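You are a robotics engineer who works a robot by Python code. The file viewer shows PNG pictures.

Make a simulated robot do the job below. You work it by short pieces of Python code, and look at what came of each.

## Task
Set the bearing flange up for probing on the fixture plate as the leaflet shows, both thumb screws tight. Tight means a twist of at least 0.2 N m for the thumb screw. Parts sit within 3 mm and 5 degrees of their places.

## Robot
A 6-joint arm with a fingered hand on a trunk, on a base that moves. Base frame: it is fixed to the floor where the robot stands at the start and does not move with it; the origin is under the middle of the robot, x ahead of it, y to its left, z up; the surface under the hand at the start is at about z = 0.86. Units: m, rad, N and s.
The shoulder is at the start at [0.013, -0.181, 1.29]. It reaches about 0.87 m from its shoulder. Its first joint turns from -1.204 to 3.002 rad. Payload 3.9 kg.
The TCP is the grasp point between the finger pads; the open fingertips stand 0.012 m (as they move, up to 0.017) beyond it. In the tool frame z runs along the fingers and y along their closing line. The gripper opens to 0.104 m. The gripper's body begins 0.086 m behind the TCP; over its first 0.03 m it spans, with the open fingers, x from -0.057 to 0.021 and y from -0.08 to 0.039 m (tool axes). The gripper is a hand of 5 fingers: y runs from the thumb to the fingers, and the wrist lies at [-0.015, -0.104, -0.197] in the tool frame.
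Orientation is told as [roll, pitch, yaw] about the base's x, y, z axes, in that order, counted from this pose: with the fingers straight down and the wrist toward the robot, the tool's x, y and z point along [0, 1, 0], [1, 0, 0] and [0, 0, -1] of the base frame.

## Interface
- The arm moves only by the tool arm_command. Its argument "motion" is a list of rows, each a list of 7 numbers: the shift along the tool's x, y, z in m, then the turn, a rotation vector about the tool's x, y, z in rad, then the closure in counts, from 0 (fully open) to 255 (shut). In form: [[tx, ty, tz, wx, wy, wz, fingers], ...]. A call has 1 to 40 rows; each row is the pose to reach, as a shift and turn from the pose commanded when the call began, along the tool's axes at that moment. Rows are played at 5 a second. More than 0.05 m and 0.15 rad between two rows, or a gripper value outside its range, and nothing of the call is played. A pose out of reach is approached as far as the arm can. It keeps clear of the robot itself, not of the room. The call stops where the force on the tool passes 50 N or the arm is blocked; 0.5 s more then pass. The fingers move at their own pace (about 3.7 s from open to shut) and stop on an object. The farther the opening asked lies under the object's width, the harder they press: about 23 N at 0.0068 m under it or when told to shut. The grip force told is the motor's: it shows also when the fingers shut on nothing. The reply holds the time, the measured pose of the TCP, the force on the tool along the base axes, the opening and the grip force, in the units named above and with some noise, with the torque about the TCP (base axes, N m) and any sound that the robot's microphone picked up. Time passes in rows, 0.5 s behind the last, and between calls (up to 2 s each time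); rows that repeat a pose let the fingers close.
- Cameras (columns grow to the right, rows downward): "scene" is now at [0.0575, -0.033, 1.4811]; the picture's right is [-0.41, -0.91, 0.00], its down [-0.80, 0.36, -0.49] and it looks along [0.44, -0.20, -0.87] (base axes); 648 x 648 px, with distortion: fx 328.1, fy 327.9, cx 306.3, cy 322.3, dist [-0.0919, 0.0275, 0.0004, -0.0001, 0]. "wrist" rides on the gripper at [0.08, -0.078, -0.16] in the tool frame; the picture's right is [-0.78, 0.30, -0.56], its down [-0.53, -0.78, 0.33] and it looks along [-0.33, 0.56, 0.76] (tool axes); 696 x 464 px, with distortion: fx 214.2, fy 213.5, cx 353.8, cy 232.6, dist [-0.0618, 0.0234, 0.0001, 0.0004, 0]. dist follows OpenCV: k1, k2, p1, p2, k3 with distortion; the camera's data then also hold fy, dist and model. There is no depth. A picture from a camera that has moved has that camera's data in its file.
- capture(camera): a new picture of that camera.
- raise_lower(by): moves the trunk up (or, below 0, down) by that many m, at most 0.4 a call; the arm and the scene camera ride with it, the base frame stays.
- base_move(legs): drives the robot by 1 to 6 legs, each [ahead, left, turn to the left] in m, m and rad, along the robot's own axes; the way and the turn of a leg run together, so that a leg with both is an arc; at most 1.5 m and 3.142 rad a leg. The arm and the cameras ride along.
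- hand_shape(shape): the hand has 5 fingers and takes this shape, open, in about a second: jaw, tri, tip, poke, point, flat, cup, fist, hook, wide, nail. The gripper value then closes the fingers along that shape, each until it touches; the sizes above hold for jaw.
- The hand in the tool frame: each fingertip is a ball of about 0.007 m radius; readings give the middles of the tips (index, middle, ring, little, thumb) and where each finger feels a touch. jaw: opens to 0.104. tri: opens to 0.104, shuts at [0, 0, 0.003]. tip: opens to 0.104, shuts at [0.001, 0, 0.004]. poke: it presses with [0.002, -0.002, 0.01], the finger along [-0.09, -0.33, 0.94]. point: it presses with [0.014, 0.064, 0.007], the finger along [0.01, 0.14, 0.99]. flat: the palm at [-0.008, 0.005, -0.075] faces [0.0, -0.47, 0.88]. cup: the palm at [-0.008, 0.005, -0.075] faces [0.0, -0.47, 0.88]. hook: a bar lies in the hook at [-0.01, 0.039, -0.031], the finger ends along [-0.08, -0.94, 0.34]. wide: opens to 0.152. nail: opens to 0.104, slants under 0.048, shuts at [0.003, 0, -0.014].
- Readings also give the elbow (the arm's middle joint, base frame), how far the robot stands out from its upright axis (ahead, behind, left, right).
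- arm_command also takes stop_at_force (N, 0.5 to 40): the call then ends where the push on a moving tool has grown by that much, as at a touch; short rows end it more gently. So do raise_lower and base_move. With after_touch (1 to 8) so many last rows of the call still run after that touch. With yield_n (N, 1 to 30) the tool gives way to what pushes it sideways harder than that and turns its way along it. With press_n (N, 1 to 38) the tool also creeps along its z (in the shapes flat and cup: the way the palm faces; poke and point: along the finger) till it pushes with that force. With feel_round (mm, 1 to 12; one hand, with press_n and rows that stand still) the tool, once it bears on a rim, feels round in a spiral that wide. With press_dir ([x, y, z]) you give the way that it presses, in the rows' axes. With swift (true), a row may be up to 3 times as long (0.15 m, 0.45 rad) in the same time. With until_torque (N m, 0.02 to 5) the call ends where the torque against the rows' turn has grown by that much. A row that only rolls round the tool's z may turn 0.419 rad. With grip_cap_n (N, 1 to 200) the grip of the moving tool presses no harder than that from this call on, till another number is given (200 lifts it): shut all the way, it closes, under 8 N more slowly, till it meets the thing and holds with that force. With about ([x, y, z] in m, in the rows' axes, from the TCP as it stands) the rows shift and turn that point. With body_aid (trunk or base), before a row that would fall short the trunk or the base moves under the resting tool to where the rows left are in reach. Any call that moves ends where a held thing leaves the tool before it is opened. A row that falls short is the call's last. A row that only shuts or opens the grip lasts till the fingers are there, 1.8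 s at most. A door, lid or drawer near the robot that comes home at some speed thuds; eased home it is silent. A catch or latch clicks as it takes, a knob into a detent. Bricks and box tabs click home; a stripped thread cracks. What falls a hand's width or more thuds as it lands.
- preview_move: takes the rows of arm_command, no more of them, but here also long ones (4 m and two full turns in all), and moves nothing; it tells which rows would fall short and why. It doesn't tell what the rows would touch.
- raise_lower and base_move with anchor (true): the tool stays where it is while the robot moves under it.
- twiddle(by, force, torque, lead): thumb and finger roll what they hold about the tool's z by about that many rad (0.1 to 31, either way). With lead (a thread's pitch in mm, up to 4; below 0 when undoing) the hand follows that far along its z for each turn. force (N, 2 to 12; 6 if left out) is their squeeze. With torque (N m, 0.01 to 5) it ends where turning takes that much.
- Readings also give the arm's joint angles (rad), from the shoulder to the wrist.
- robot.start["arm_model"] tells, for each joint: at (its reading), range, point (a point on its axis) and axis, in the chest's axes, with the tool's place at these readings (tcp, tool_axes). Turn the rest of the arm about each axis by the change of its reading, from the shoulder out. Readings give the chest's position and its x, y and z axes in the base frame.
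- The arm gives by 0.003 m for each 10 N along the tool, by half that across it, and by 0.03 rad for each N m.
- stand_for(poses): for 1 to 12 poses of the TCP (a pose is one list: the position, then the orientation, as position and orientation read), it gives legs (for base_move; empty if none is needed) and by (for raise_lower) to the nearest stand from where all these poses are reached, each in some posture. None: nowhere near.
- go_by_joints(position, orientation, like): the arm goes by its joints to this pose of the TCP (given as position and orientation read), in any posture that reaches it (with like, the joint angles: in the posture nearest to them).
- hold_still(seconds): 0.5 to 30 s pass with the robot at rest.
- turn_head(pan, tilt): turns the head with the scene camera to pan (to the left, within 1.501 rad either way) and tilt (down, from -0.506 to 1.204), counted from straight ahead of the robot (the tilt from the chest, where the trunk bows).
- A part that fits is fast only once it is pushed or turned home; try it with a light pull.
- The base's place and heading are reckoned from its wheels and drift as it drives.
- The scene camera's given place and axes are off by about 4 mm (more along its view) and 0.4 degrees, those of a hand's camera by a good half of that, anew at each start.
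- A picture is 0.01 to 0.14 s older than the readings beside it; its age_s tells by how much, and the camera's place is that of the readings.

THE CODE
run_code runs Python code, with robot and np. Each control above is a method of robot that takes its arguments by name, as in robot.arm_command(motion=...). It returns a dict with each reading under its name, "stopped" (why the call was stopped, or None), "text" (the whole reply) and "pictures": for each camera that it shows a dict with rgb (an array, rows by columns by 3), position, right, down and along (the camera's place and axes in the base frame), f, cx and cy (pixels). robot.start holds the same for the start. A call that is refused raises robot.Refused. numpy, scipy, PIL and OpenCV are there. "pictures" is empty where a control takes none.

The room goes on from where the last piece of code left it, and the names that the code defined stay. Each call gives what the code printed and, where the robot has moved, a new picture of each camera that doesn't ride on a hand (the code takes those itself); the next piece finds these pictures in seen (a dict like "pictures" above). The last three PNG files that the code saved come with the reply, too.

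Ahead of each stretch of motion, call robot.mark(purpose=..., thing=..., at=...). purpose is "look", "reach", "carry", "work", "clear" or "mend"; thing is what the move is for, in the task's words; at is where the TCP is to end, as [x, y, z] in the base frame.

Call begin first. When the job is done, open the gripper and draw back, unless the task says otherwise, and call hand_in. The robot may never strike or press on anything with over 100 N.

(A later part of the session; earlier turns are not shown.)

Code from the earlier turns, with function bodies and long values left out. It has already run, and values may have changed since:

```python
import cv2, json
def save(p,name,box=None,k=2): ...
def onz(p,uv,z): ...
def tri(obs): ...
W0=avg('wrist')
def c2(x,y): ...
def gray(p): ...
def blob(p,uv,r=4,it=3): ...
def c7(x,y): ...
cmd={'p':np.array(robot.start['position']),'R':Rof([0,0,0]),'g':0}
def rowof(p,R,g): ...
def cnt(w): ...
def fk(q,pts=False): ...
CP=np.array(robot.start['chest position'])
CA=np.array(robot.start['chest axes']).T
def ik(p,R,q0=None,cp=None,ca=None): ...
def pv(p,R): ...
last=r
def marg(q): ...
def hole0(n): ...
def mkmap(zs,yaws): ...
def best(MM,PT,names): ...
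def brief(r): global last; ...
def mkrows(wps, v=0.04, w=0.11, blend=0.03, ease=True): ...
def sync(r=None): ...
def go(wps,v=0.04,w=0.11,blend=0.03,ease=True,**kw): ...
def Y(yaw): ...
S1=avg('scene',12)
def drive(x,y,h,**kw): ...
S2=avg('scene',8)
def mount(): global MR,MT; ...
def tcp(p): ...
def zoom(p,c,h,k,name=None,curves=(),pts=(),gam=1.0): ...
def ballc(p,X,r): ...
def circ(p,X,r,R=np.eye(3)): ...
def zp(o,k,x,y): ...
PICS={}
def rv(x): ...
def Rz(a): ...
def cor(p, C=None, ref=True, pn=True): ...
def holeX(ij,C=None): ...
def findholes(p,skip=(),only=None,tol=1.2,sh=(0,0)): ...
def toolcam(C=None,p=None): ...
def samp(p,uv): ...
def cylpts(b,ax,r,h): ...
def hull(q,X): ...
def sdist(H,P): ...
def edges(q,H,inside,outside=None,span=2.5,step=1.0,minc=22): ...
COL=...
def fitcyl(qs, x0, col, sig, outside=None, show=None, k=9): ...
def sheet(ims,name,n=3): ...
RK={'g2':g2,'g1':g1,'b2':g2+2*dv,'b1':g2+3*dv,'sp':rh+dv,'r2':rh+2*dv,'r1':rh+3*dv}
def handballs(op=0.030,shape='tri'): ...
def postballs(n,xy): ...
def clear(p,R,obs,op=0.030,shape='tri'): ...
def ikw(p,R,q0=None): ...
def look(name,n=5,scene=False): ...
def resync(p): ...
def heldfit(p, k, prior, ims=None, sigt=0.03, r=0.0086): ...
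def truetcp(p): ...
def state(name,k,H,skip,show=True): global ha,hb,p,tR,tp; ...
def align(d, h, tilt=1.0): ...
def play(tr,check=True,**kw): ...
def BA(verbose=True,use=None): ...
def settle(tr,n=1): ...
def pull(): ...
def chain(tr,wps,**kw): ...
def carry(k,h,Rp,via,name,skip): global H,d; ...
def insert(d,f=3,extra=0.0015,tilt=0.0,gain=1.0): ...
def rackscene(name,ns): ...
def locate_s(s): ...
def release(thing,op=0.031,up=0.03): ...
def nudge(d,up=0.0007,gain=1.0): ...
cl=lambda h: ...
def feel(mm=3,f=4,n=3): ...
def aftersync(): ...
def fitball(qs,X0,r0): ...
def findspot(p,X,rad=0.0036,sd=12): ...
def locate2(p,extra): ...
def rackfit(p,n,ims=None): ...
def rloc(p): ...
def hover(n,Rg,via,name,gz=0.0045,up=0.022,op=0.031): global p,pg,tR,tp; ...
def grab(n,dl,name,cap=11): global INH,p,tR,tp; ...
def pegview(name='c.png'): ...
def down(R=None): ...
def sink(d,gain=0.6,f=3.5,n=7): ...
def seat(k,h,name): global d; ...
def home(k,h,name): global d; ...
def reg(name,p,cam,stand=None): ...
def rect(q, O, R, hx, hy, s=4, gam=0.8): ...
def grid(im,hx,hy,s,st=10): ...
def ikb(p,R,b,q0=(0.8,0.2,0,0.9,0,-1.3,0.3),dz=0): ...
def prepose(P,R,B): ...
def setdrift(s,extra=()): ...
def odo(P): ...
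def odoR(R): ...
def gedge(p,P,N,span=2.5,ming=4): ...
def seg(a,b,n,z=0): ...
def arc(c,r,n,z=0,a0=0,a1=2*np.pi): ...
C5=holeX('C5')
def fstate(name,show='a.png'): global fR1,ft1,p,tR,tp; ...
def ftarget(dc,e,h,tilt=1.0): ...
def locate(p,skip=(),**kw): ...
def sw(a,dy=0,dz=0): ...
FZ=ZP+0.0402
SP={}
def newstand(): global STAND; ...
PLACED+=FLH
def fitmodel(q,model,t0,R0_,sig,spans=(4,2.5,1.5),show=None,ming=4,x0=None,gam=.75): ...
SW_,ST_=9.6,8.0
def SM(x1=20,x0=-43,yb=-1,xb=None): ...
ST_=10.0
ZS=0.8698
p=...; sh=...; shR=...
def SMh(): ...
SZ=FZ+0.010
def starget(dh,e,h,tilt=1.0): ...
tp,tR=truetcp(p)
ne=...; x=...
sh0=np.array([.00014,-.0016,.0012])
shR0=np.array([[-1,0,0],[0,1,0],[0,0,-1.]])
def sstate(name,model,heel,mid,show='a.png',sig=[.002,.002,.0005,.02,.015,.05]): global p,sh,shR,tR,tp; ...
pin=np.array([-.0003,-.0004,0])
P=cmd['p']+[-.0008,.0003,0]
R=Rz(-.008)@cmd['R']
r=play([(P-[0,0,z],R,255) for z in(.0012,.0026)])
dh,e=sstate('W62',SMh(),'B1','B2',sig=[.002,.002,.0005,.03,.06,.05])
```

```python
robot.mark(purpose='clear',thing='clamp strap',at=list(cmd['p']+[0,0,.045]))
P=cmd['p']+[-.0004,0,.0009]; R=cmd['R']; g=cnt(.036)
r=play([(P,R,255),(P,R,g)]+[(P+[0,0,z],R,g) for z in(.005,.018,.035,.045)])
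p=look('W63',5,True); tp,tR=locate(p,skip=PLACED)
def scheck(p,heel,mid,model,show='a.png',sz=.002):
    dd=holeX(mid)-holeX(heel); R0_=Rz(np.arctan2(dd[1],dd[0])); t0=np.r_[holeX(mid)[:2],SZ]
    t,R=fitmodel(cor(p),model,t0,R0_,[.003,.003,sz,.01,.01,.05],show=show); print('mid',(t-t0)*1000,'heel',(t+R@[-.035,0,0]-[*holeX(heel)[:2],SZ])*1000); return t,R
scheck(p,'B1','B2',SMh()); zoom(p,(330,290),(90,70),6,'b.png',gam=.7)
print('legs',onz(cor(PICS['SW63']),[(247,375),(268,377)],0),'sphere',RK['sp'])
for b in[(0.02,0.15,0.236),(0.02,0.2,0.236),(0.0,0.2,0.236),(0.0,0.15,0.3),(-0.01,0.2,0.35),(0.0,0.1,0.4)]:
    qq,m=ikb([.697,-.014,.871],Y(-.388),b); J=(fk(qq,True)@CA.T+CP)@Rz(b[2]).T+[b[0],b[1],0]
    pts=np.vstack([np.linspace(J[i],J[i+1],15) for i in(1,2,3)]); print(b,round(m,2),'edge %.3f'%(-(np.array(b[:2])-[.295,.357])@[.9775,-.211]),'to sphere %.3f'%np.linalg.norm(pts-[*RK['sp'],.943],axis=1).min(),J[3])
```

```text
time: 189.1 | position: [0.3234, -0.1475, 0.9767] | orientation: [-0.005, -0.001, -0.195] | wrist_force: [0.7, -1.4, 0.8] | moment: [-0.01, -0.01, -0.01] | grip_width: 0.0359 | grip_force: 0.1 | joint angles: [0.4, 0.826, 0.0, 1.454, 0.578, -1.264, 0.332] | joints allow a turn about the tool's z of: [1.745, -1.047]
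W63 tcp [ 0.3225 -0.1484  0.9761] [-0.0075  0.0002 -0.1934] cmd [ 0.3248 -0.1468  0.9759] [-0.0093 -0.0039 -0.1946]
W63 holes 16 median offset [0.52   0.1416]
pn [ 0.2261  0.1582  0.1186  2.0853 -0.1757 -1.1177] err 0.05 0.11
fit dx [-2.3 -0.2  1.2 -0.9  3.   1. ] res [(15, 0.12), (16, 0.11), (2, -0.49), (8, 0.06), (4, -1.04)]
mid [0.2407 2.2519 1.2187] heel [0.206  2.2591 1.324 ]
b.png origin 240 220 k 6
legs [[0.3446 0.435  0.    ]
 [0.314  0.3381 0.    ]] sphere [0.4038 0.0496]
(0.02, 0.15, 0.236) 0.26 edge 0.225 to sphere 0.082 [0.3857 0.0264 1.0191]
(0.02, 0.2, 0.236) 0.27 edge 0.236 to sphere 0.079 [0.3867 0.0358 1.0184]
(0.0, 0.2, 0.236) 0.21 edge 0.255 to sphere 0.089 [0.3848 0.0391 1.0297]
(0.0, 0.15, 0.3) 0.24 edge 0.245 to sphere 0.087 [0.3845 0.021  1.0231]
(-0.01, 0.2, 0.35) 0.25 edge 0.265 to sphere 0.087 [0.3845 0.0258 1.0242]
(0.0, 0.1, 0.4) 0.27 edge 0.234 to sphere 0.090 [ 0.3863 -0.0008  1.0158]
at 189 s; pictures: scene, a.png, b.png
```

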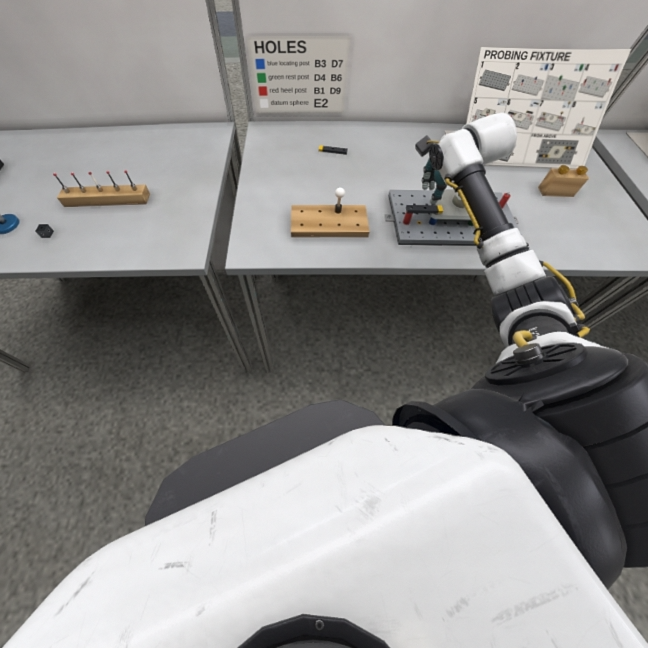

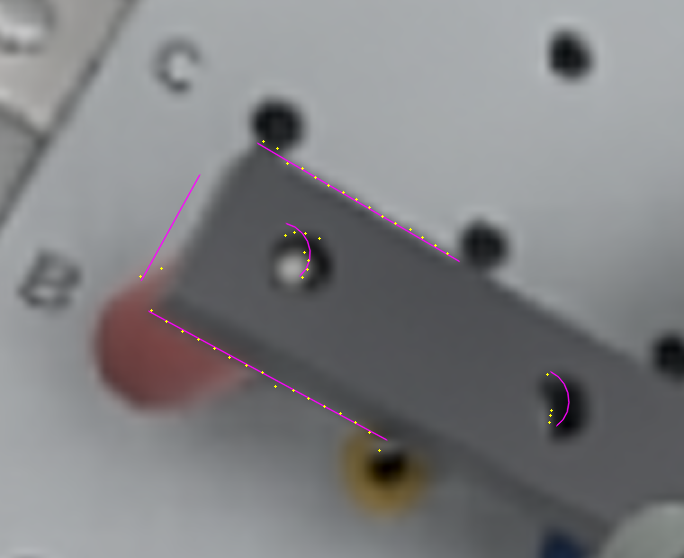

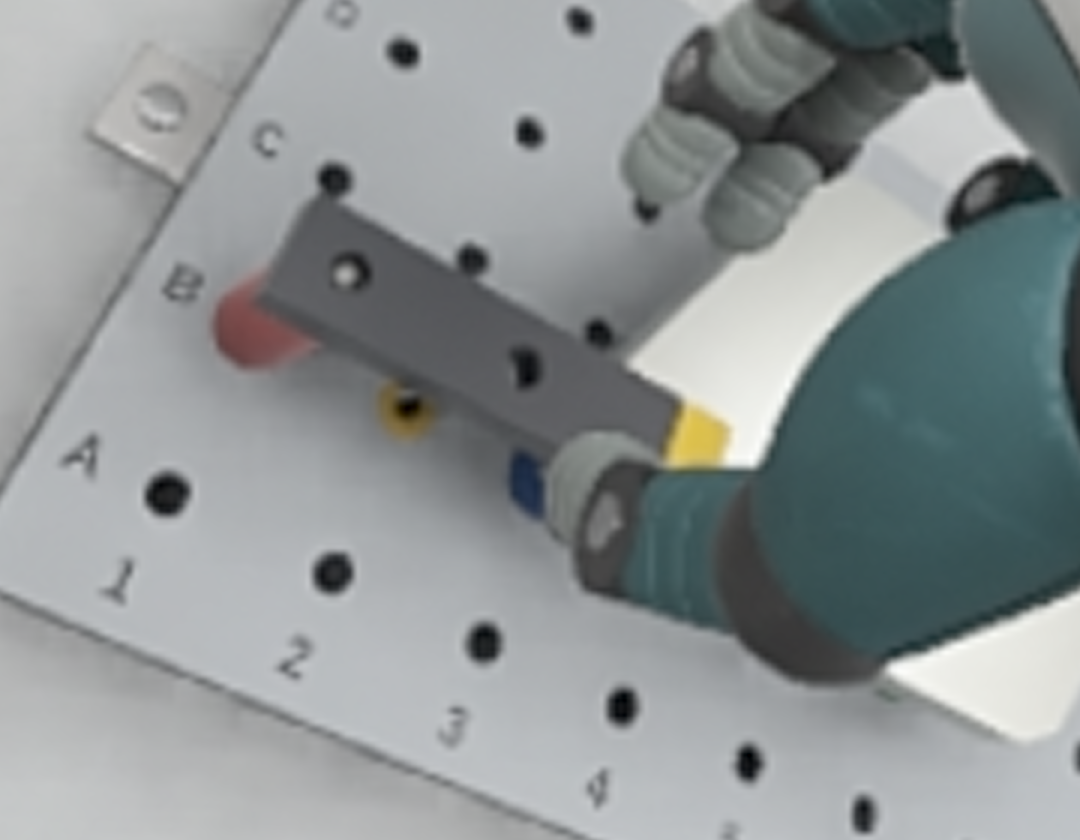

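```python
def scheck(p,heel,mid,model,show='a.png',sz=.001):
    dd=holeX(mid)-holeX(heel); R0_=Rz(np.arctan2(dd[1],dd[0])); t0=np.r_[holeX(mid)[:2],SZ]
    t,R=fitmodel(cor(p),model,t0,R0_,[.002,.002,sz,.01,.01,.05],spans=(1.5,1.25),show=show); print('mid',(t-t0)*1000,'heel',(t+R@[-.035,0,0]-[*holeX(heel)[:2],SZ])*1000); return t,R
scheck(p,'B1','B2',SMh(),None)
OB=np.array([[*RK['sp'],.954],[*C5[:2],.94],[*holeX('B1')[:2],.93],[*holeX('D9')[:2],.93]])
def armd(qq,b):
    J=(fk(qq,True)@CA.T+CP)@Rz(b[2]).T+[b[0],b[1],0]; pts=np.vstack([np.linspace(J[i],J[i+1],15) for i in(1,2,3)])
    return np.linalg.norm(pts[:,None]-OB[None],axis=2).min(0)
for b in[(0.0,0.05,0.236),(0.0,0.08,0.236),(-0.01,0.02,0.236),(-0.01,0.05,0.3),(-0.01,0.02,0.3),(-0.01,0.0,0.4),(-0.02,0.04,0.4),(-0.03,0.1,0.3)]:
    qq,m=ikb([.697,-.014,.871],Y(-.388),b); print(b,round(m,2),round(ikb([.697,-.014,.99],Y(-.388),b)[1],2),'edge %.3f'%(-(np.array(b[:2])-[.295,.357])@[.9775,-.211]),armd(qq,b))
```

```text
fit dx [ 0.2  0.   1.2 -2.2  2.2  9. ] res [(16, 0.12), (15, 0.08), (8, 0.03), None, (8, 0.07)]
mid [-0.0003 -0.2338  1.1996] heel [-0.3102 -0.1711  1.2782]
(0.0, 0.05, 0.236) 0.14 0.15 edge 0.224 [0.1027 0.2681 0.1627 0.4023]
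(0.0, 0.08, 0.236) 0.16 0.2 edge 0.230 [0.0947 0.2754 0.1644 0.4117]
(-0.01, 0.02, 0.236) 0.06 0.11 edge 0.227 [0.1204 0.2682 0.1714 0.3984]
(-0.01, 0.05, 0.3) 0.15 0.23 edge 0.233 [0.1019 0.2634 0.1582 0.3979]
(-0.01, 0.02, 0.3) 0.11 0.17 edge 0.227 [0.1115 0.2576 0.1589 0.3897]
(-0.01, 0.0, 0.4) 0.16 0.25 edge 0.223 [0.1089 0.2374 0.1417 0.3706]
(-0.02, 0.04, 0.4) 0.17 0.27 edge 0.241 [0.1016 0.2503 0.147  0.3852]
(-0.03, 0.1, 0.3) 0.12 0.23 edge 0.263 [0.1025 0.2871 0.1766 0.4232]
at 189 s; pictures: none, as the robot has not moved
```

```python
SC=SP['f_mid'].copy(); SA=1.175
Rg=Y(SA-np.pi/2); pg=np.r_[SC[:2],0.871]
robot.mark(purpose='reach',thing='clamp strap',at=list(odo(pg)))
B=np.array([-0.003,0.06,0.275]); P,R=prepose(odo(pg)+[0,0,0.105],odoR(Rg),B); print(P)
r=go([([0.345,0.03,0.997],None,None),(P,R,None)],v=0.04)
r=drive(*B); newstand()
p=look('W64',5,True); setdrift(PICS['SW64']); save(p,'w.png',(130,130,480,464),3)
```

```text
[0.392  0.1914 0.976 ]
time: 191.7 | position: [0.3915, 0.1907, 0.9739] | orientation: [-0.003, -0.001, -0.419] | wrist_force: [-0.4, 0.4, 0.2] | moment: [0.0, 0.03, 0.0] | grip_width: 0.0359 | grip_force: 0.2 | joint angles: [0.808, -0.082, 0.0, 1.108, -0.466, -1.389, 0.656] | joints allow a turn about the tool's z of: [0.873, -1.745]
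time: 194.8 | position: [0.6937, -0.0013, 0.9753] | orientation: [-0.002, -0.004, -0.372] | wrist_force: [-0.1, 0.1, 1.3] | moment: [-0.01, 0.0, 0.01] | grip_width: 0.0359 | grip_force: 0.1 | joint angles: [0.806, -0.08, 0.0, 1.11, -0.464, -1.391, 0.654]
[-0.0012, 0.0623, 0.279] None
W64 tcp [ 0.6949 -0.0018  0.9749] [-0.0017 -0.002  -0.3722] cmd [ 0.6937 -0.0013  0.9753] [-0.002 -0.004 -0.372]
SW64 holes 4 median offset [-1.076   1.9465]
drift [  3.2003  -5.6323 -13.7694] 7 rms 0.3568788958375637
at 195 s; pictures: scene, w.png
```

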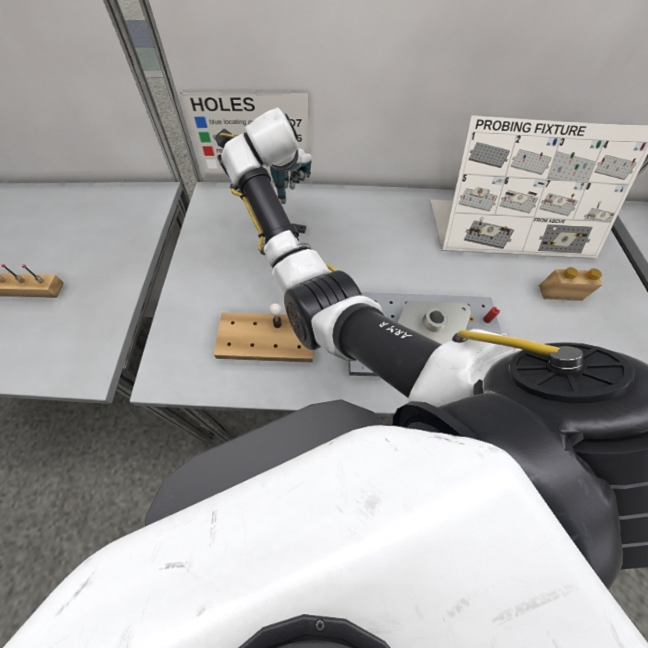

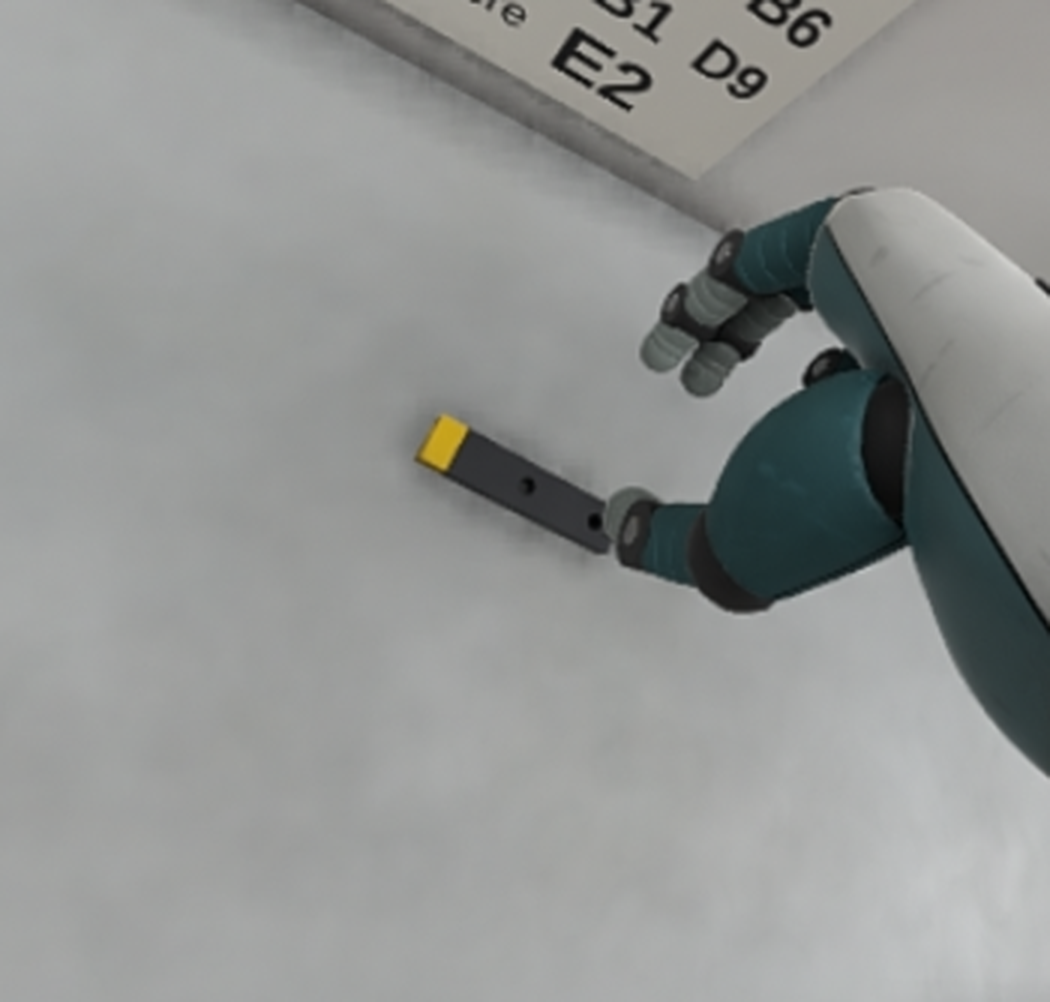

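```python
def SM2(x0=-25,xb=None,heel=True): 
    m=[seg((x0,-SW_),(30,-SW_),16),seg((30,SW_),(x0 if xb is None else xb,SW_),16,-ST_),seg((YB,-7),(YB,7),6,0.3),arc((0,0),3.45,8,0,np.pi-.6,np.pi+2.0)]
    return m+([arc((-35,0),3.2,8,0,np.pi-.6,np.pi+2.0)] if heel else [])
YB=32.0
q=cor(p); a=onz(q,zp((130,130),3,526,486),ZS); b=onz(q,zp((130,130),3,594,522),ZS); print(a,b,np.linalg.norm(a-b))
st,sR=fitmodel(q,SM2(),a,Rz(np.arctan2(*(a-b)[1::-1])),[.002,.002,.0005,.002,.002,.05],spans=(2,1.5),show='a.png'); print(st,SC)
tc=toolcam(p=PICS['W57']); zoom(PICS['W57'],(350,280),(50,40),8,'b.png',[circ(tc,[x,-.0018,.001],.0034) for x in(-.02,-.027,-.035)],gam=.7);
```

```text
[ 0.6977 -0.0124  0.8698] [ 0.6843 -0.0446  0.8698] 0.03490881333825653
fit dx [ 0.  -0.2  0.3  0.1  0.3  3.9] res [(16, 0.1), (16, 0.08), (6, 0.79), (8, 0.04), (8, 0.08)]
[ 0.6979 -0.0125  0.8701] [ 0.6969 -0.0139  0.8691]
b.png origin 300 240 k 8
at 195 s; pictures: a.png, b.png
```

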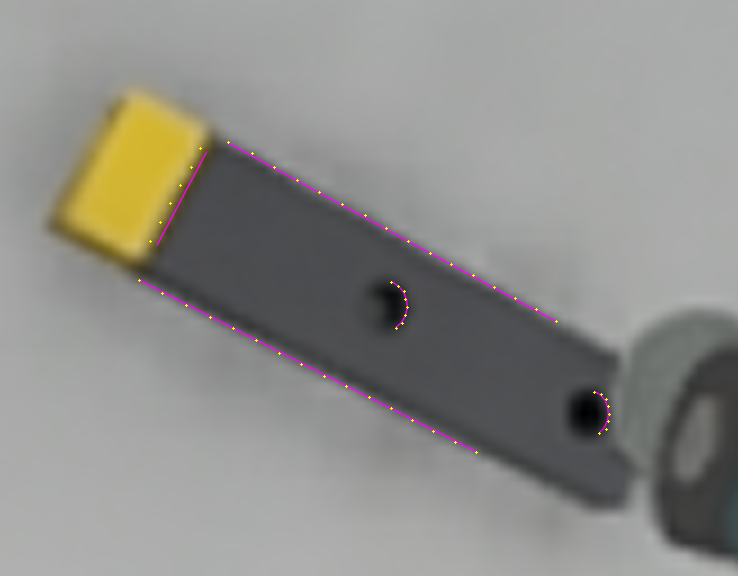

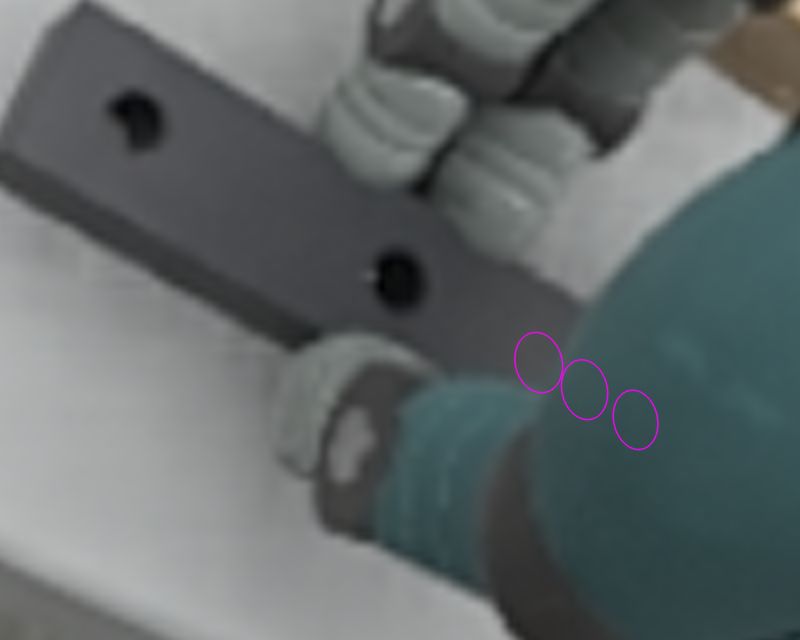

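```python
YB=32.8
SA=np.arctan2(sR[1,0],sR[0,0]); Rg=Y(SA-np.pi/2); Ro=odoR(Rg); GO=np.array([-.017,0,0]); pg=np.r_[(st+sR@GO)[:2],0.871]; po=odo(pg)
r=play(mkrows([(po+[0,0,.06],Ro,None),(po+[0,0,.024],None,None)],v=.025)+[(po+[0,0,.019],Ro,cmd['g']),(po+[0,0,.016],Ro,cmd['g'])])
p=look('W65',5,True); q=cor(p); tp,tR=truetcp(p)
st,sR=fitmodel(q,SM2(xb=-10),st,sR,[.003,.003,.001,.002,.002,.05],spans=(3.5,2,1.5),show='a.png'); print(st,tR.T@(st+sR@GO-tp)*1000,tR.T@sR[:,0]); print(last['elbow'])
```

```text
time: 196.6 | position: [0.6849, -0.0189, 0.8859] | orientation: [-0.004, 0.0, -0.38] | wrist_force: [0.3, 0.4, 0.0] | moment: [0.01, 0.03, 0.01] | grip_width: 0.0359 | grip_force: 0.2 | joint angles: [0.695, -0.049, 0.0, 1.016, -0.463, -1.203, 0.737] | joints allow a turn about the tool's z of: [0.698, -1.571]
W65 tcp [ 0.6839 -0.0178  0.8855] [-0.0043  0.0016 -0.3801] cmd [ 0.6849 -0.0176  0.887 ] [ 0.      0.     -0.3767]
fit dx [-0.2  2.  -0.6 -0.  -0.3 -2.4] res [(16, 0.03), (16, -0.0), (6, -0.02), (8, 0.04), (8, -0.12)]
[ 0.696  -0.0118  0.8696] [ 0.4795 -1.1282 15.9488] [ 1.     -0.001  -0.0043]
[0.2801, -0.0317, 1.0549]
at 197 s; pictures: scene, a.png
```

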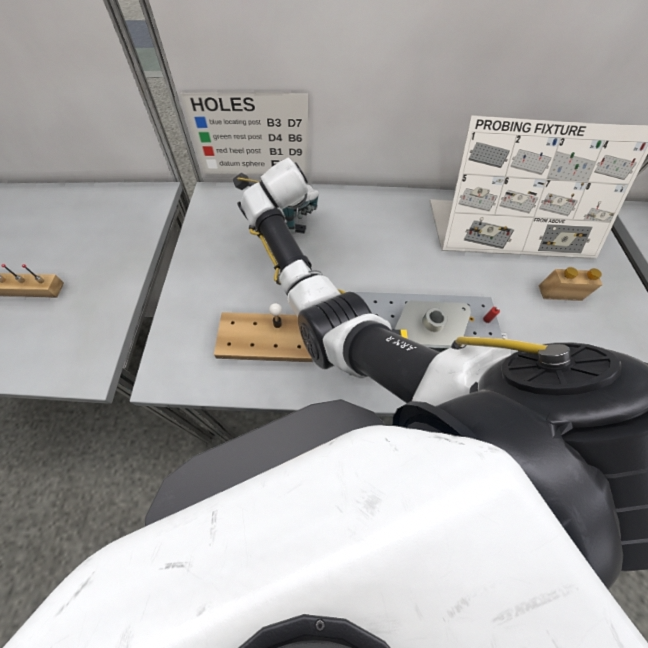

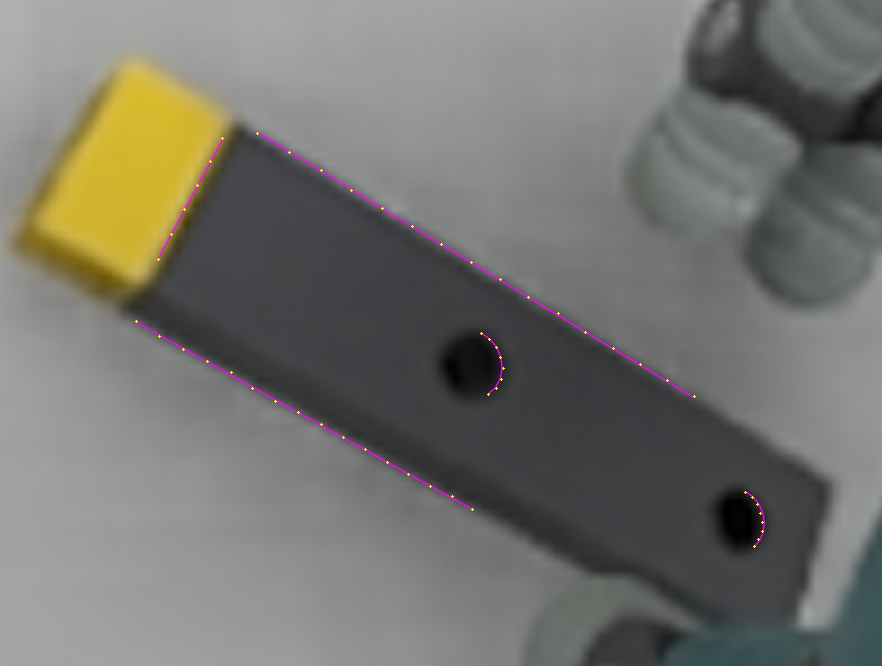

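```python
p0=cmd['p'].copy()
r=play([(p0-[0,0,z],Ro,cnt(.033)) for z in(.004,.008,.011,.013,.0145,.0158)],stop_at_force=4)
tg=cmd['p'].copy()
r=play([(tg,Ro,255)]*2,grip_cap_n=12); print(r['fingertips'])
p=look('W66',4); q=cor(p); tp,tR=truetcp(p); SMg=lambda:SM2(x0=1,xb=-4)
st,sR=fitmodel(q,SMg(),st,sR,[.003,.003,.001,.002,.002,.05],spans=(3,2,1.5),show='a.png'); sh0,shR0=tR.T@(st-tp),tR.T@sR; print(sh0*1000,shR0[:,0])
if 0.012<r['grip_width']<0.022:
    robot.mark(purpose='carry',thing='clamp strap',at=list(odo(holeX('D8')+[0,0,.052])))
    r=play([(tg+[0,0,z],Ro,255) for z in(.003,.009,.02,.04,.068,.092,.105)]); print(r['fingertips'])
    p=look('W67',4,True); sh,shR=fitmodel(toolcam(p=p),SMg(),sh0,shR0,[.002,.002,.001,.03,.05,.05],spans=(3,2,1.5),show='b.png'); print(sh*1000,shR[:,0],shR[:,2])
sheet([zoom(S1,(475,244),30,7,gam=.7),zoom(W0,(405,400),42,5,gam=.7),zoom(PICS['SW43'],(543,273),30,7,gam=.7),zoom(PICS['SW64'],(571,284),30,7,gam=.7),zoom(S2,(521,193),30,7,gam=.7),zoom(PICS['SW47'],(480,192),30,7,gam=.7)],'c.png',3)
```

```text
time: 198.1 | position: [0.6852, -0.0189, 0.873] | orientation: [-0.002, 0.0, -0.38] | wrist_force: [-0.7, -1.0, 0.9] | moment: [0.03, 0.02, 0.0] | grip_width: 0.0332 | grip_force: 0.1 | touch: [-, -, -, -, [0.0042, -0.0285, 0.0124]] | joint angles: [0.693, -0.049, 0.0, 0.97, -0.471, -1.157, 0.759] | joints allow a turn about the tool's z of: [0.698, -1.571]
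time: 200.0 | position: [0.6851, -0.0192, 0.8729] | orientation: [-0.002, 0.0, -0.38] | wrist_force: [0.2, 0.4, 0.9] | mean force: [-0.54, 0.11, 1.47] | moment: [0.04, -0.04, 0.02] | grip_width: 0.0159 | grip_force: 12.3 | touch: [[0.0089, 0.0118, 0.0046], [-0.0092, 0.0113, 0.0034], -, -, [0.0016, -0.0103, 0.0046]] | joint angles: [0.693, -0.049, 0.0, 0.97, -0.471, -1.159, 0.759] | joints allow a turn about the tool's z of: [0.698, -1.571]
[[0.0091, 0.015, 0.0029], [-0.009, 0.0164, 0.0042], [-0.0246, -0.0072, -0.0624], [-0.0364, -0.0074, -0.0672], [-0.0003, -0.0141, 0.0033]]
W66 tcp [ 0.6856 -0.0182  0.8716] [-0.0027  0.0026 -0.381 ] cmd [ 0.6849 -0.0176  0.8712] [ 0.      0.     -0.3767]
fit dx [-0.5 -2.6  0.6 -0.   0.2 16.7] res [(16, -0.05), (16, -0.04), (6, 0.0), (8, 0.02), (8, -0.01)]
[16.5772 -0.2737  1.3453] [ 0.9998 -0.0186 -0.0024]
time: 201.9 | position: [0.6856, -0.0202, 0.9764] | orientation: [-0.002, 0.0, -0.38] | wrist_force: [0.0, 0.6, -1.0] | moment: [0.02, 0.0, -0.01] | grip_width: 0.0154 | grip_force: 12.3 | touch: [[0.0083, 0.0115, 0.0039], [-0.0088, 0.0108, 0.0044], -, -, [0.001, -0.0088, 0.0028]] | joint angles: [0.773, -0.054, 0.0, 1.183, -0.436, -1.426, 0.632] | joints allow a turn about the tool's z of: [1.047, -1.745]
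[[0.0091, 0.015, 0.0029], [-0.009, 0.0164, 0.0042], [-0.0254, -0.0042, -0.0659], [-0.0364, -0.0062, -0.0703], [0.0, -0.0144, 0.0026]]
W67 tcp [ 0.6853 -0.0191  0.9763] [-0.0019  0.0031 -0.3804] cmd [ 0.6849 -0.0176  0.9762] [ 0.      0.     -0.3767]
fit dx [ -0.    0.1  -0.3   1.6  42.6 -10.5] res [(16, -0.06), (16, -0.04), (6, -0.01), (8, 0.0), (8, -0.01)]
[16.559  -0.3816  1.6801] [ 0.9992 -0.008   0.0401] [ 0.0401 -0.0014 -0.9992]
at 202 s; pictures: scene, a.png, b.png, c.png
```

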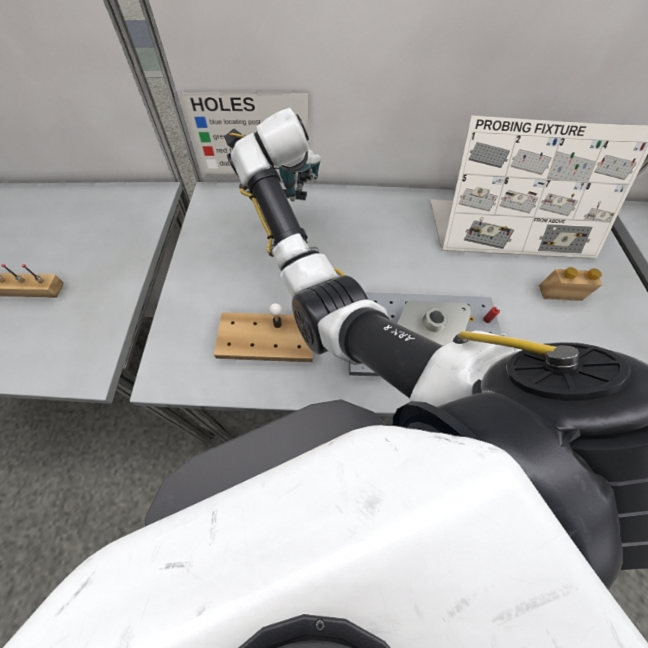

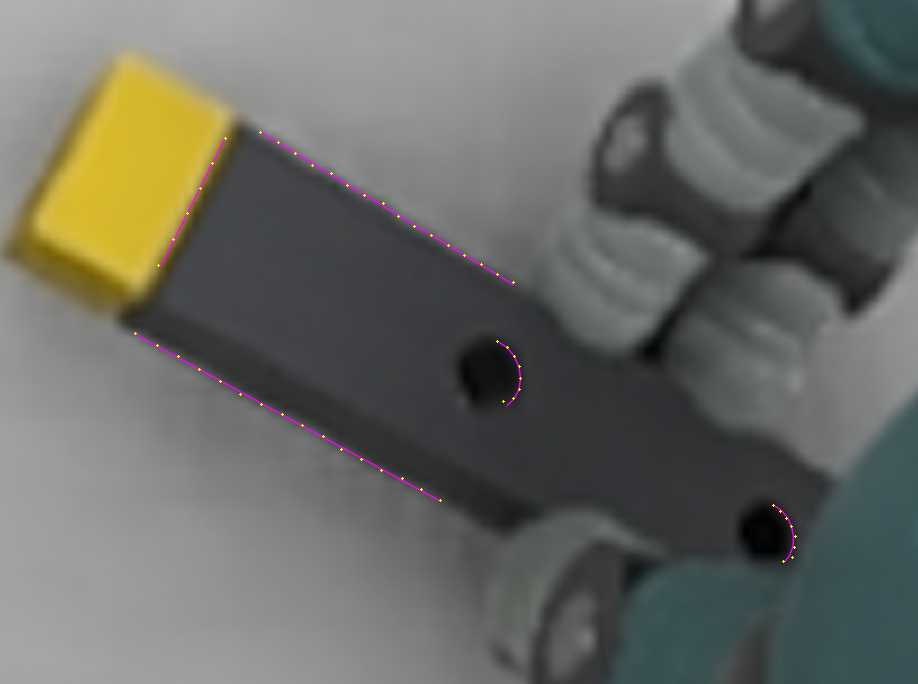

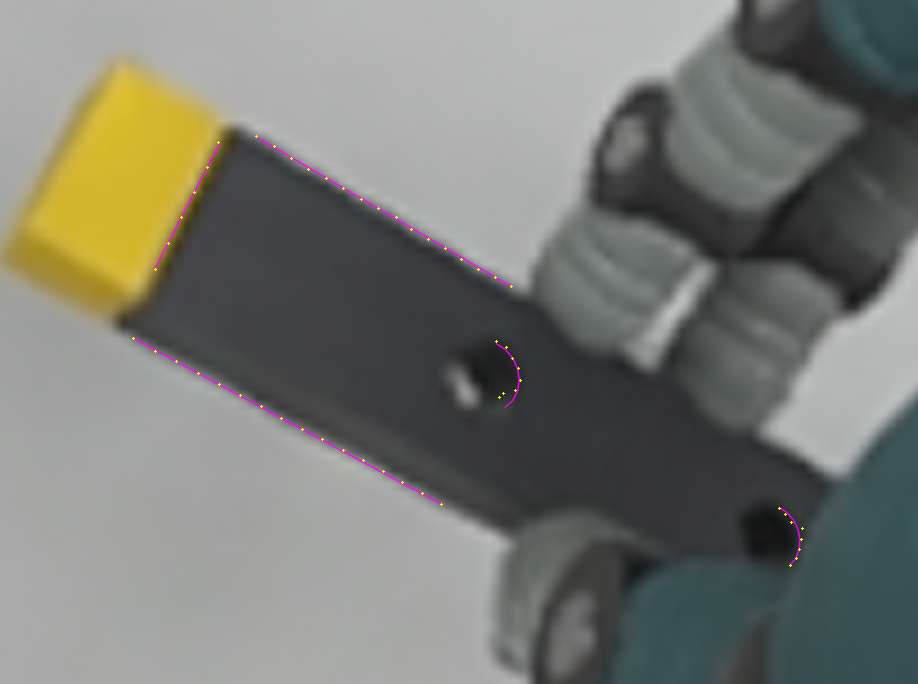

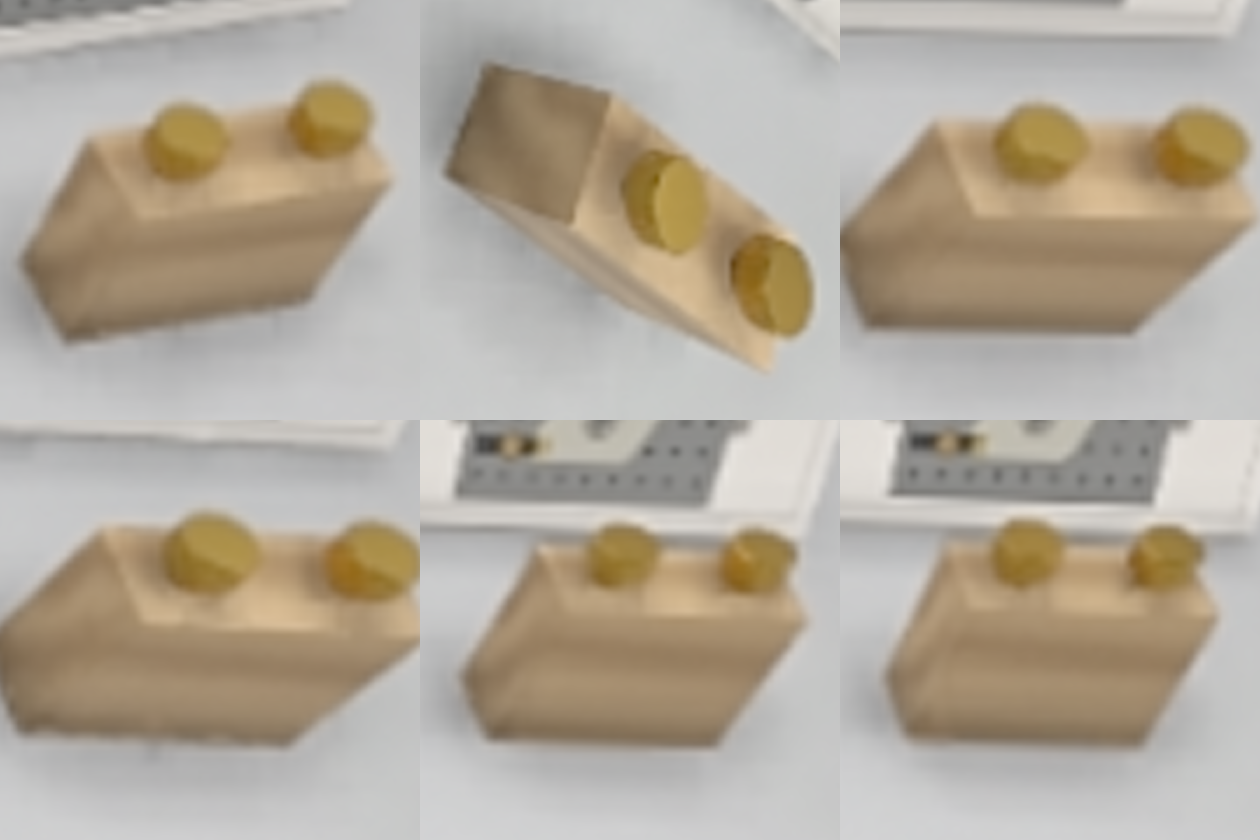

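```python
z1=lambda x,y:zp((445,214),7,x,y); z2=lambda x,y:zp((363,358),5,x-420,y); z3=lambda x,y:zp((513,243),7,x-840,y); z5=lambda x,y:zp((491,163),7,x-420,y-420); z6=lambda x,y:zp((450,162),7,x-840,y-420)
Q=[cor(S1),cor(W0),cor(PICS['SW43']),cor(S2),cor(PICS['SW47'])]
for n,v in[('top near left',[z1(138,220),z2(571,225),z3(978,217),z5(568,616),z6(968,611)]),('top far left',[z1(93,137),z2(613,92),z3(940,119),z5(538,546),z6(945,544)]),('top near right',[z1(394,180),z2(769,376),z3(1258,216),z5(808,620),z6(1219,615)]),('bot near left',[z1(68,346),z2(444,176),z3(866,330),z5(489,742),z6(908,742)])]:
    X,e=tri(list(zip(Q,v))); print(n,X,np.abs(e).max())
COL['y']=lambda c:c[2]<0.42*c[0] and c[1]>0.55*c[0] and c[0]>45
ims=[]; SCR=[]
for v in([z1(185,142),z2(666,201),z3(1040,142)],[z1(330,119),z2(772,285),z3(1200,146)]):
    X=tri(list(zip(Q,v)))[0]; x,ne=fitcyl(Q,[*(X-[0,0,.005]),.011,.01,0,0],'y',[.005,.005,.005,.003,.005,1e-4,1e-4]); print(x,ne); SCR.append(x)
B2,D8=holeX('B2'),holeX('D8'); res=[]
def mm(P,y,b,zs): 
    return min(max(ikb([*P[:2],z],Y(y),b,s)[1] for s in((0.5,0.1,0,1.4,0,-1.4,0),(0.5,0.8,0,1.1,.9,-1.2,-.3))) for z in zs)
for th in(0.1,0.275,0.45):
  for bx in(-0.3,-0.26,-0.22):
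    for by in(-0.2,-0.15,-0.1,-0.05,0):
        b=(bx,by,th)
        a=max((mm(SCR[1],y,b,(.94,1.02)),y) for y in(-.6,-.2)); 
        if a[0]<0: continue
        c=max((mm(B2,y,b,(.94,1.02)),y) for y in(0,.4,.8)); dd=max((mm(D8,y,b,(.94,1.02)),y) for y in(-.2,.2))
        res.append((min(a[0],c[0],dd[0]),*b,*a,*c,*dd))
res.sort(reverse=True); print(np.array(res[:8]))
```

```text
top near left [ 0.3803 -0.5847  0.9234] 0.6461661117293716
top far left [ 0.4186 -0.5937  0.9239] 0.46293130724677667
top near right [ 0.3595 -0.6799  0.9259] 0.5070474919523349
bot near left [ 0.3799 -0.5853  0.859 ] 0.1836705898837181
[ 0.3952 -0.6106  0.93    0.0129  0.0116 -0.      0.    ] [39, 62, 41, 32, 31]
[ 0.3838 -0.665   0.9294  0.0126  0.0125  0.      0.    ] [38, 60, 42, 34, 34]
[[ 0.1717 -0.22   -0.05    0.275   0.1717 -0.6     0.2051  0.8     0.4356 -0.2   ]
 [ 0.1514 -0.26   -0.1     0.275   0.1514 -0.6     0.2165  0.8     0.5036  0.2   ]
 [ 0.146  -0.22   -0.1     0.275   0.2287 -0.6     0.146   0.8     0.4691  0.2   ]
 [ 0.127  -0.26   -0.15    0.275   0.2471 -0.6     0.127   0.8     0.3989  0.2   ]
 [ 0.1041 -0.3    -0.15    0.45    0.1041 -0.2     0.3069  0.8     0.4384  0.2   ]
 [ 0.0973 -0.3    -0.15    0.275   0.0973 -0.6     0.1952  0.8     0.4359  0.2   ]
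 [ 0.0934 -0.3    -0.2     0.275   0.1921 -0.2     0.0934  0.8     0.4016  0.2   ]
 [ 0.0747 -0.3    -0.1     0.45    0.0747 -0.6     0.3455  0.8     0.4061 -0.2   ]]
at 202 s; pictures: none, as the robot has not moved
```

```python
r=drive(-0.25,-0.2,0.275); newstand()
p=look('W68',5,True); setdrift(PICS['SW68']); PLACED+=['B1']; tp,tR=locate(p,skip=PLACED)
dh,e=sstate(None,SMg(),'D9','D8',None,sig=[.002,.002,.001,.03,.06,.05]); save(p,'w.png',(100,130,560,464),2.5)
x,ne=fitcyl([cor(PICS[n]) for n in('W68','SW68')],[*holeX('D9'),.0088,.04,0,0],'r',[.002,.002,.0002,.0005,.0002,.02,.02]); print('D9 top offset',(x[:2]+x[5:]*.044-holeX('D9')[:2])*1000,ne)
```

```text
time: 205.1 | position: [0.4449, -0.2705, 0.9759] | orientation: [-0.001, 0.0, -0.372] | wrist_force: [0.3, -0.3, -0.3] | moment: [0.0, 0.0, 0.01] | grip_width: 0.0158 | grip_force: 11.9 | touch: [[0.008, 0.0101, 0.0043], [-0.0091, 0.0109, 0.0034], -, -, [0.0003, -0.0096, 0.0027]] | joint angles: [0.773, -0.052, 0.0, 1.185, -0.436, -1.426, 0.63]
[-0.2457, -0.1955, 0.287] None
W68 tcp [ 0.4448 -0.2694  0.9761] [-0.0008  0.0027 -0.3705] cmd [ 0.4449 -0.2705  0.9759] [-0.001  0.    -0.372]
SW68 holes 14 median offset [-3.6584 -2.1354]
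drift [ -4.7631 -13.7782 -18.8431] 19 rms 0.2493622735922154
W68 holes 16 median offset [-1.5823  0.5043]
pn [ 0.3845 -1.4837  0.0601 -0.0806 -0.6491 -0.7276] err 0.05 0.09
fit dx [-0.3  0.1 -0.5  0.3 20.4 -8.6] res [(16, -0.04), (16, -0.05), (6, 0.02), (8, 0.07), (8, -0.02)]
in hand [16.2762 -0.3341  1.8452] TCP err [ 0.3504 -0.4615  0.2479] 
heel [92.2197 98.3277 46.1249] mid [98.1172 96.5486 45.4731] rot [ -17.9228    5.1525 -176.2352]
D9 top offset [-0.1569 -0.1032] [82, 43]
at 205 s; pictures: scene, w.png
```

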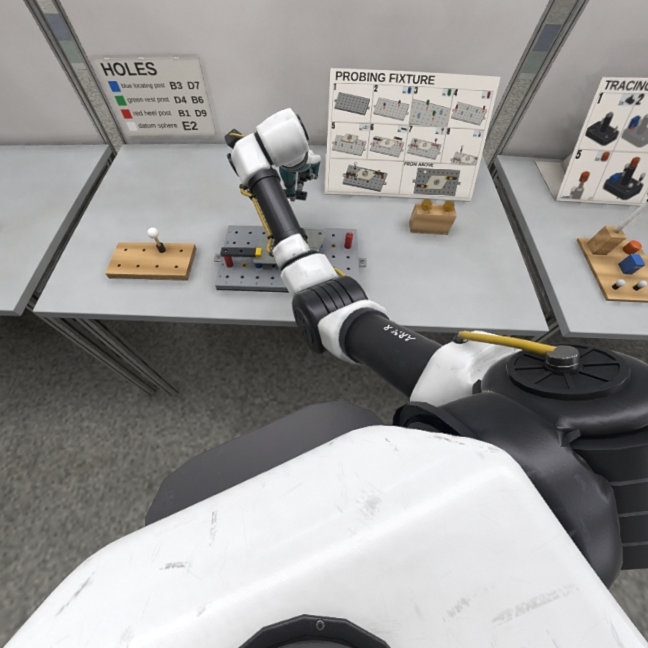

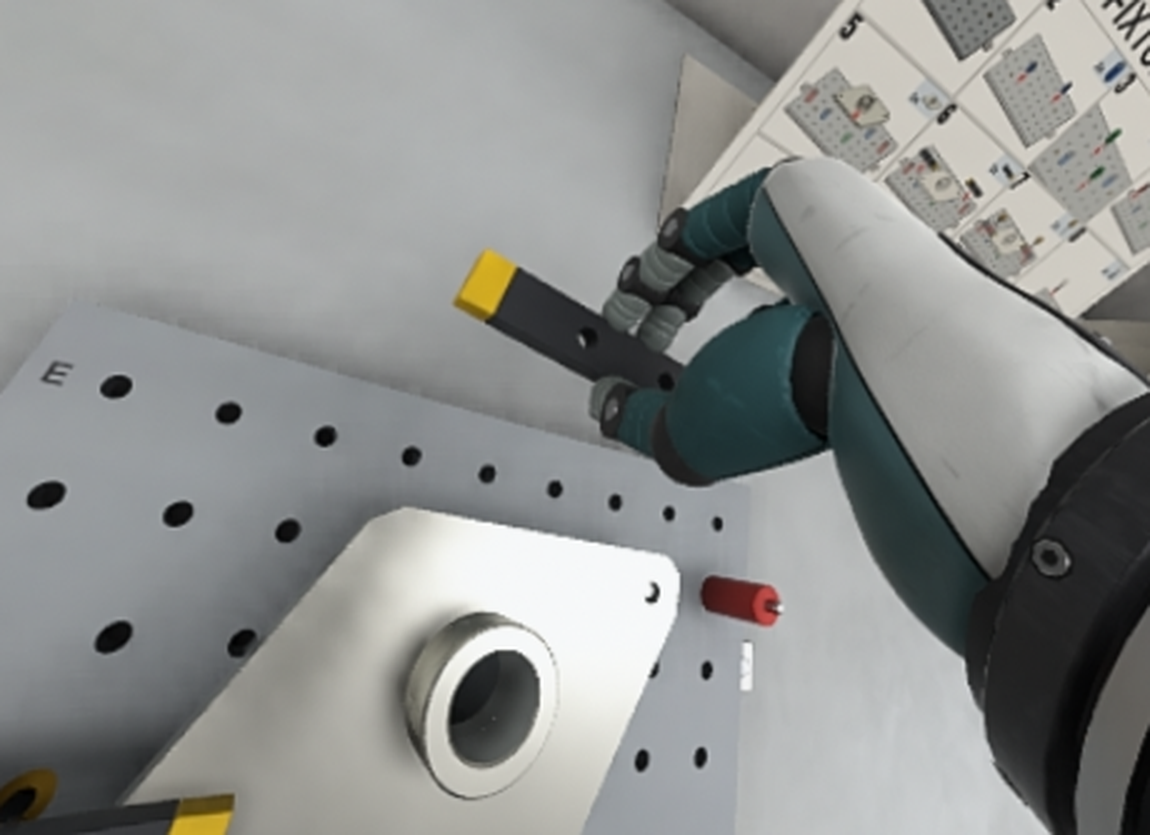

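```python
pin=np.array([-.00015,-.0001,0]); SG=[.002,.002,.0007,.02,.05,.05]
P,R=starget(dh-pin,e,0.0125,1.0)
r=play(mkrows([(P+[0.003,0.003,.026],R,None),(P+[0,0,.009],None,None)],v=.03)+[(P+[0,0,z],R,255) for z in(.005,.002,0)])
dh,e=sstate('W69',SMg(),'D9','D8',sig=SG)
if np.hypot(*(dh-pin)[:2])>0.0009:
    P,R=starget(dh-pin,e,0.0105,0.0); r=play([(P,R,255)]*2)
    dh,e=sstate('W70',SMg(),'D9','D8',sig=SG)
```

```text
time: 207.5 | position: [0.3515, -0.3708, 0.9419] | orientation: [0.014, 0.003, -0.195] | wrist_force: [0.7, -0.8, -0.3] | moment: [0.02, 0.01, -0.01] | grip_width: 0.0162 | grip_force: 12.6 | touch: [[0.0078, 0.01, 0.004], [-0.009, 0.0106, 0.0032], -, -, [0.0002, -0.0097, 0.0036]] | joint angles: [0.367, 0.204, 0.0, 1.761, -0.075, -1.532, 0.454] | joints allow a turn about the tool's z of: [1.396, -2.094]
W69 tcp [ 0.351  -0.3703  0.9428] [ 0.0119  0.0051 -0.1971] cmd [ 0.3512 -0.3699  0.9426] [ 0.0176  0.0001 -0.1958]
W69 holes 17 median offset [-0.2744  0.0316]
pn [ 0.058  -0.5296 -0.1614  0.8623 -0.2182  1.3674] err 0.05 0.12
fit dx [ 0.1  0.7  0.   2.9 19.   2.8] res [(16, -0.0), (14, -0.02), (6, 0.05), (8, 0.07), (8, -0.08)]
in hand [16.7049 -0.9303  1.3145] TCP err [ 0.0677 -0.6623 -0.0889] 
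heel [-0.6123  0.1332 12.7498] mid [-0.9781  0.2068 12.6185] rot [-2.6557  5.8194 10.6503]
at 208 s; pictures: scene, a.png
```

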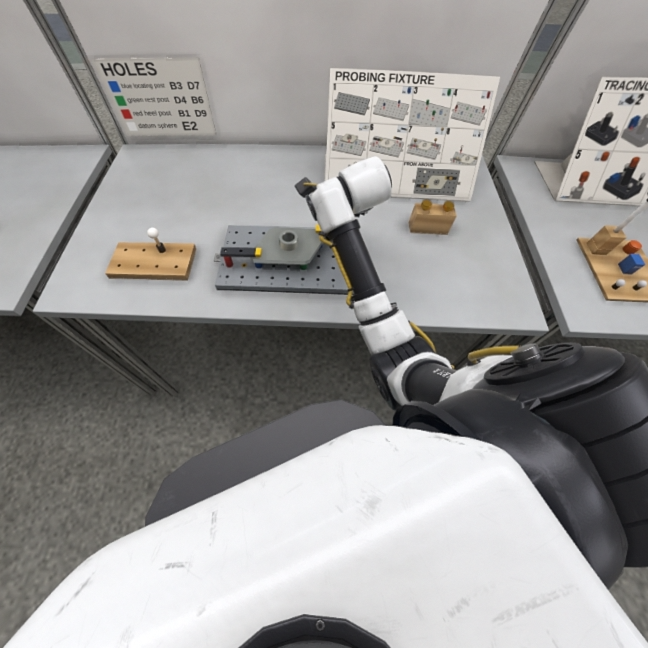

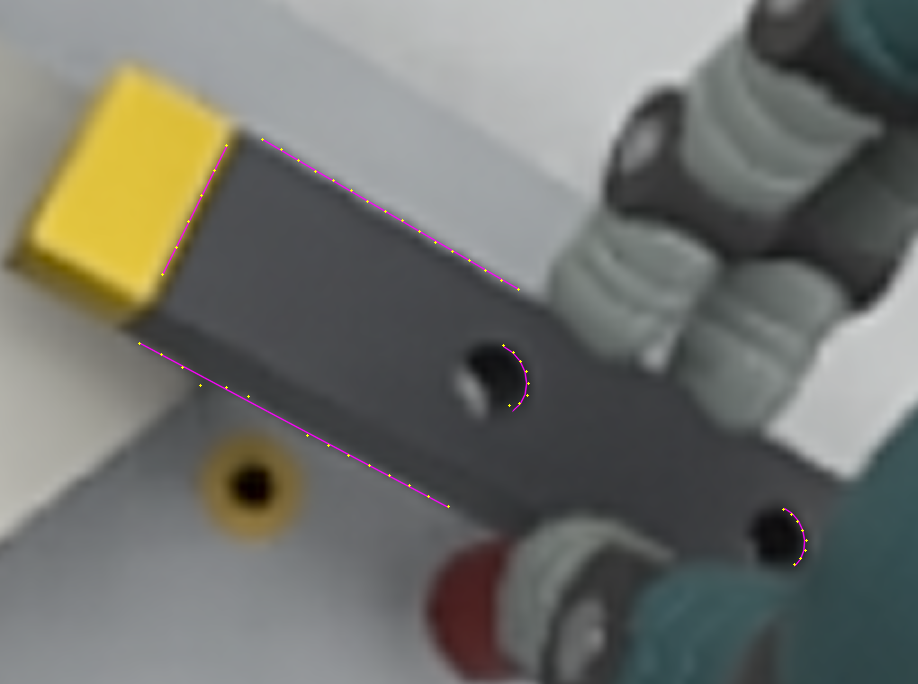

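```python
P,R=starget((dh-pin)*[.8,.8,1],e,dh[2],0)
r=play([(P-[0,0,z],R,255) for z in np.linspace(.002,dh[2]+.0005,8)],stop_at_force=3.5); print(r['fingertips'])
dh,e=sstate('W71',SMg(),'D9','D8',sig=SG)
```

```text
time: 209.6 | position: [0.3509, -0.3692, 0.9331] | orientation: [0.015, -0.006, -0.204] | wrist_force: [0.5, 0.9, 1.3] | moment: [0.02, 0.01, 0.0] | grip_width: 0.016 | grip_force: 12.2 | touch: [[0.008, 0.0101, 0.0037], [-0.0077, 0.0097, 0.0038], -, -, [0.0004, -0.0098, 0.0034]] | joint angles: [0.349, 0.195, 0.0, 1.742, -0.091, -1.492, 0.466] | joints allow a turn about the tool's z of: [1.571, -2.094]
[[0.0078, 0.0149, 0.0041], [-0.0069, 0.0151, 0.0024], [-0.0254, -0.0042, -0.0659], [-0.0364, -0.0062, -0.0703], [0.0002, -0.0154, 0.0026]]
W71 tcp [ 0.3514 -0.3695  0.9322] [ 0.0154 -0.0026 -0.2032] cmd [ 0.3517 -0.3702  0.9294] [ 0.0176  0.0001 -0.2064]
W71 holes 15 median offset [-0.0598  0.104 ]
pn [ 0.3097 -0.2025 -1.0718 -0.3795 -0.3668 -1.3673] err 0.05 0.11
fit dx [  0.5   0.4  -0.3  -3.5 -48.1  26.5] res [(16, -0.03), (16, -0.08), (6, 0.08), (8, 0.61), (6, -0.39)]
in hand [17.0368 -0.7256  1.5989] TCP err [-0.1036  0.3566  1.8049] 
heel [ 1.0433  1.8073 -1.249 ] mid [0.1367 1.9066 1.0364] rot [ 62.1719 -22.674   25.6497]
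at 210 s; pictures: scene, a.png
```

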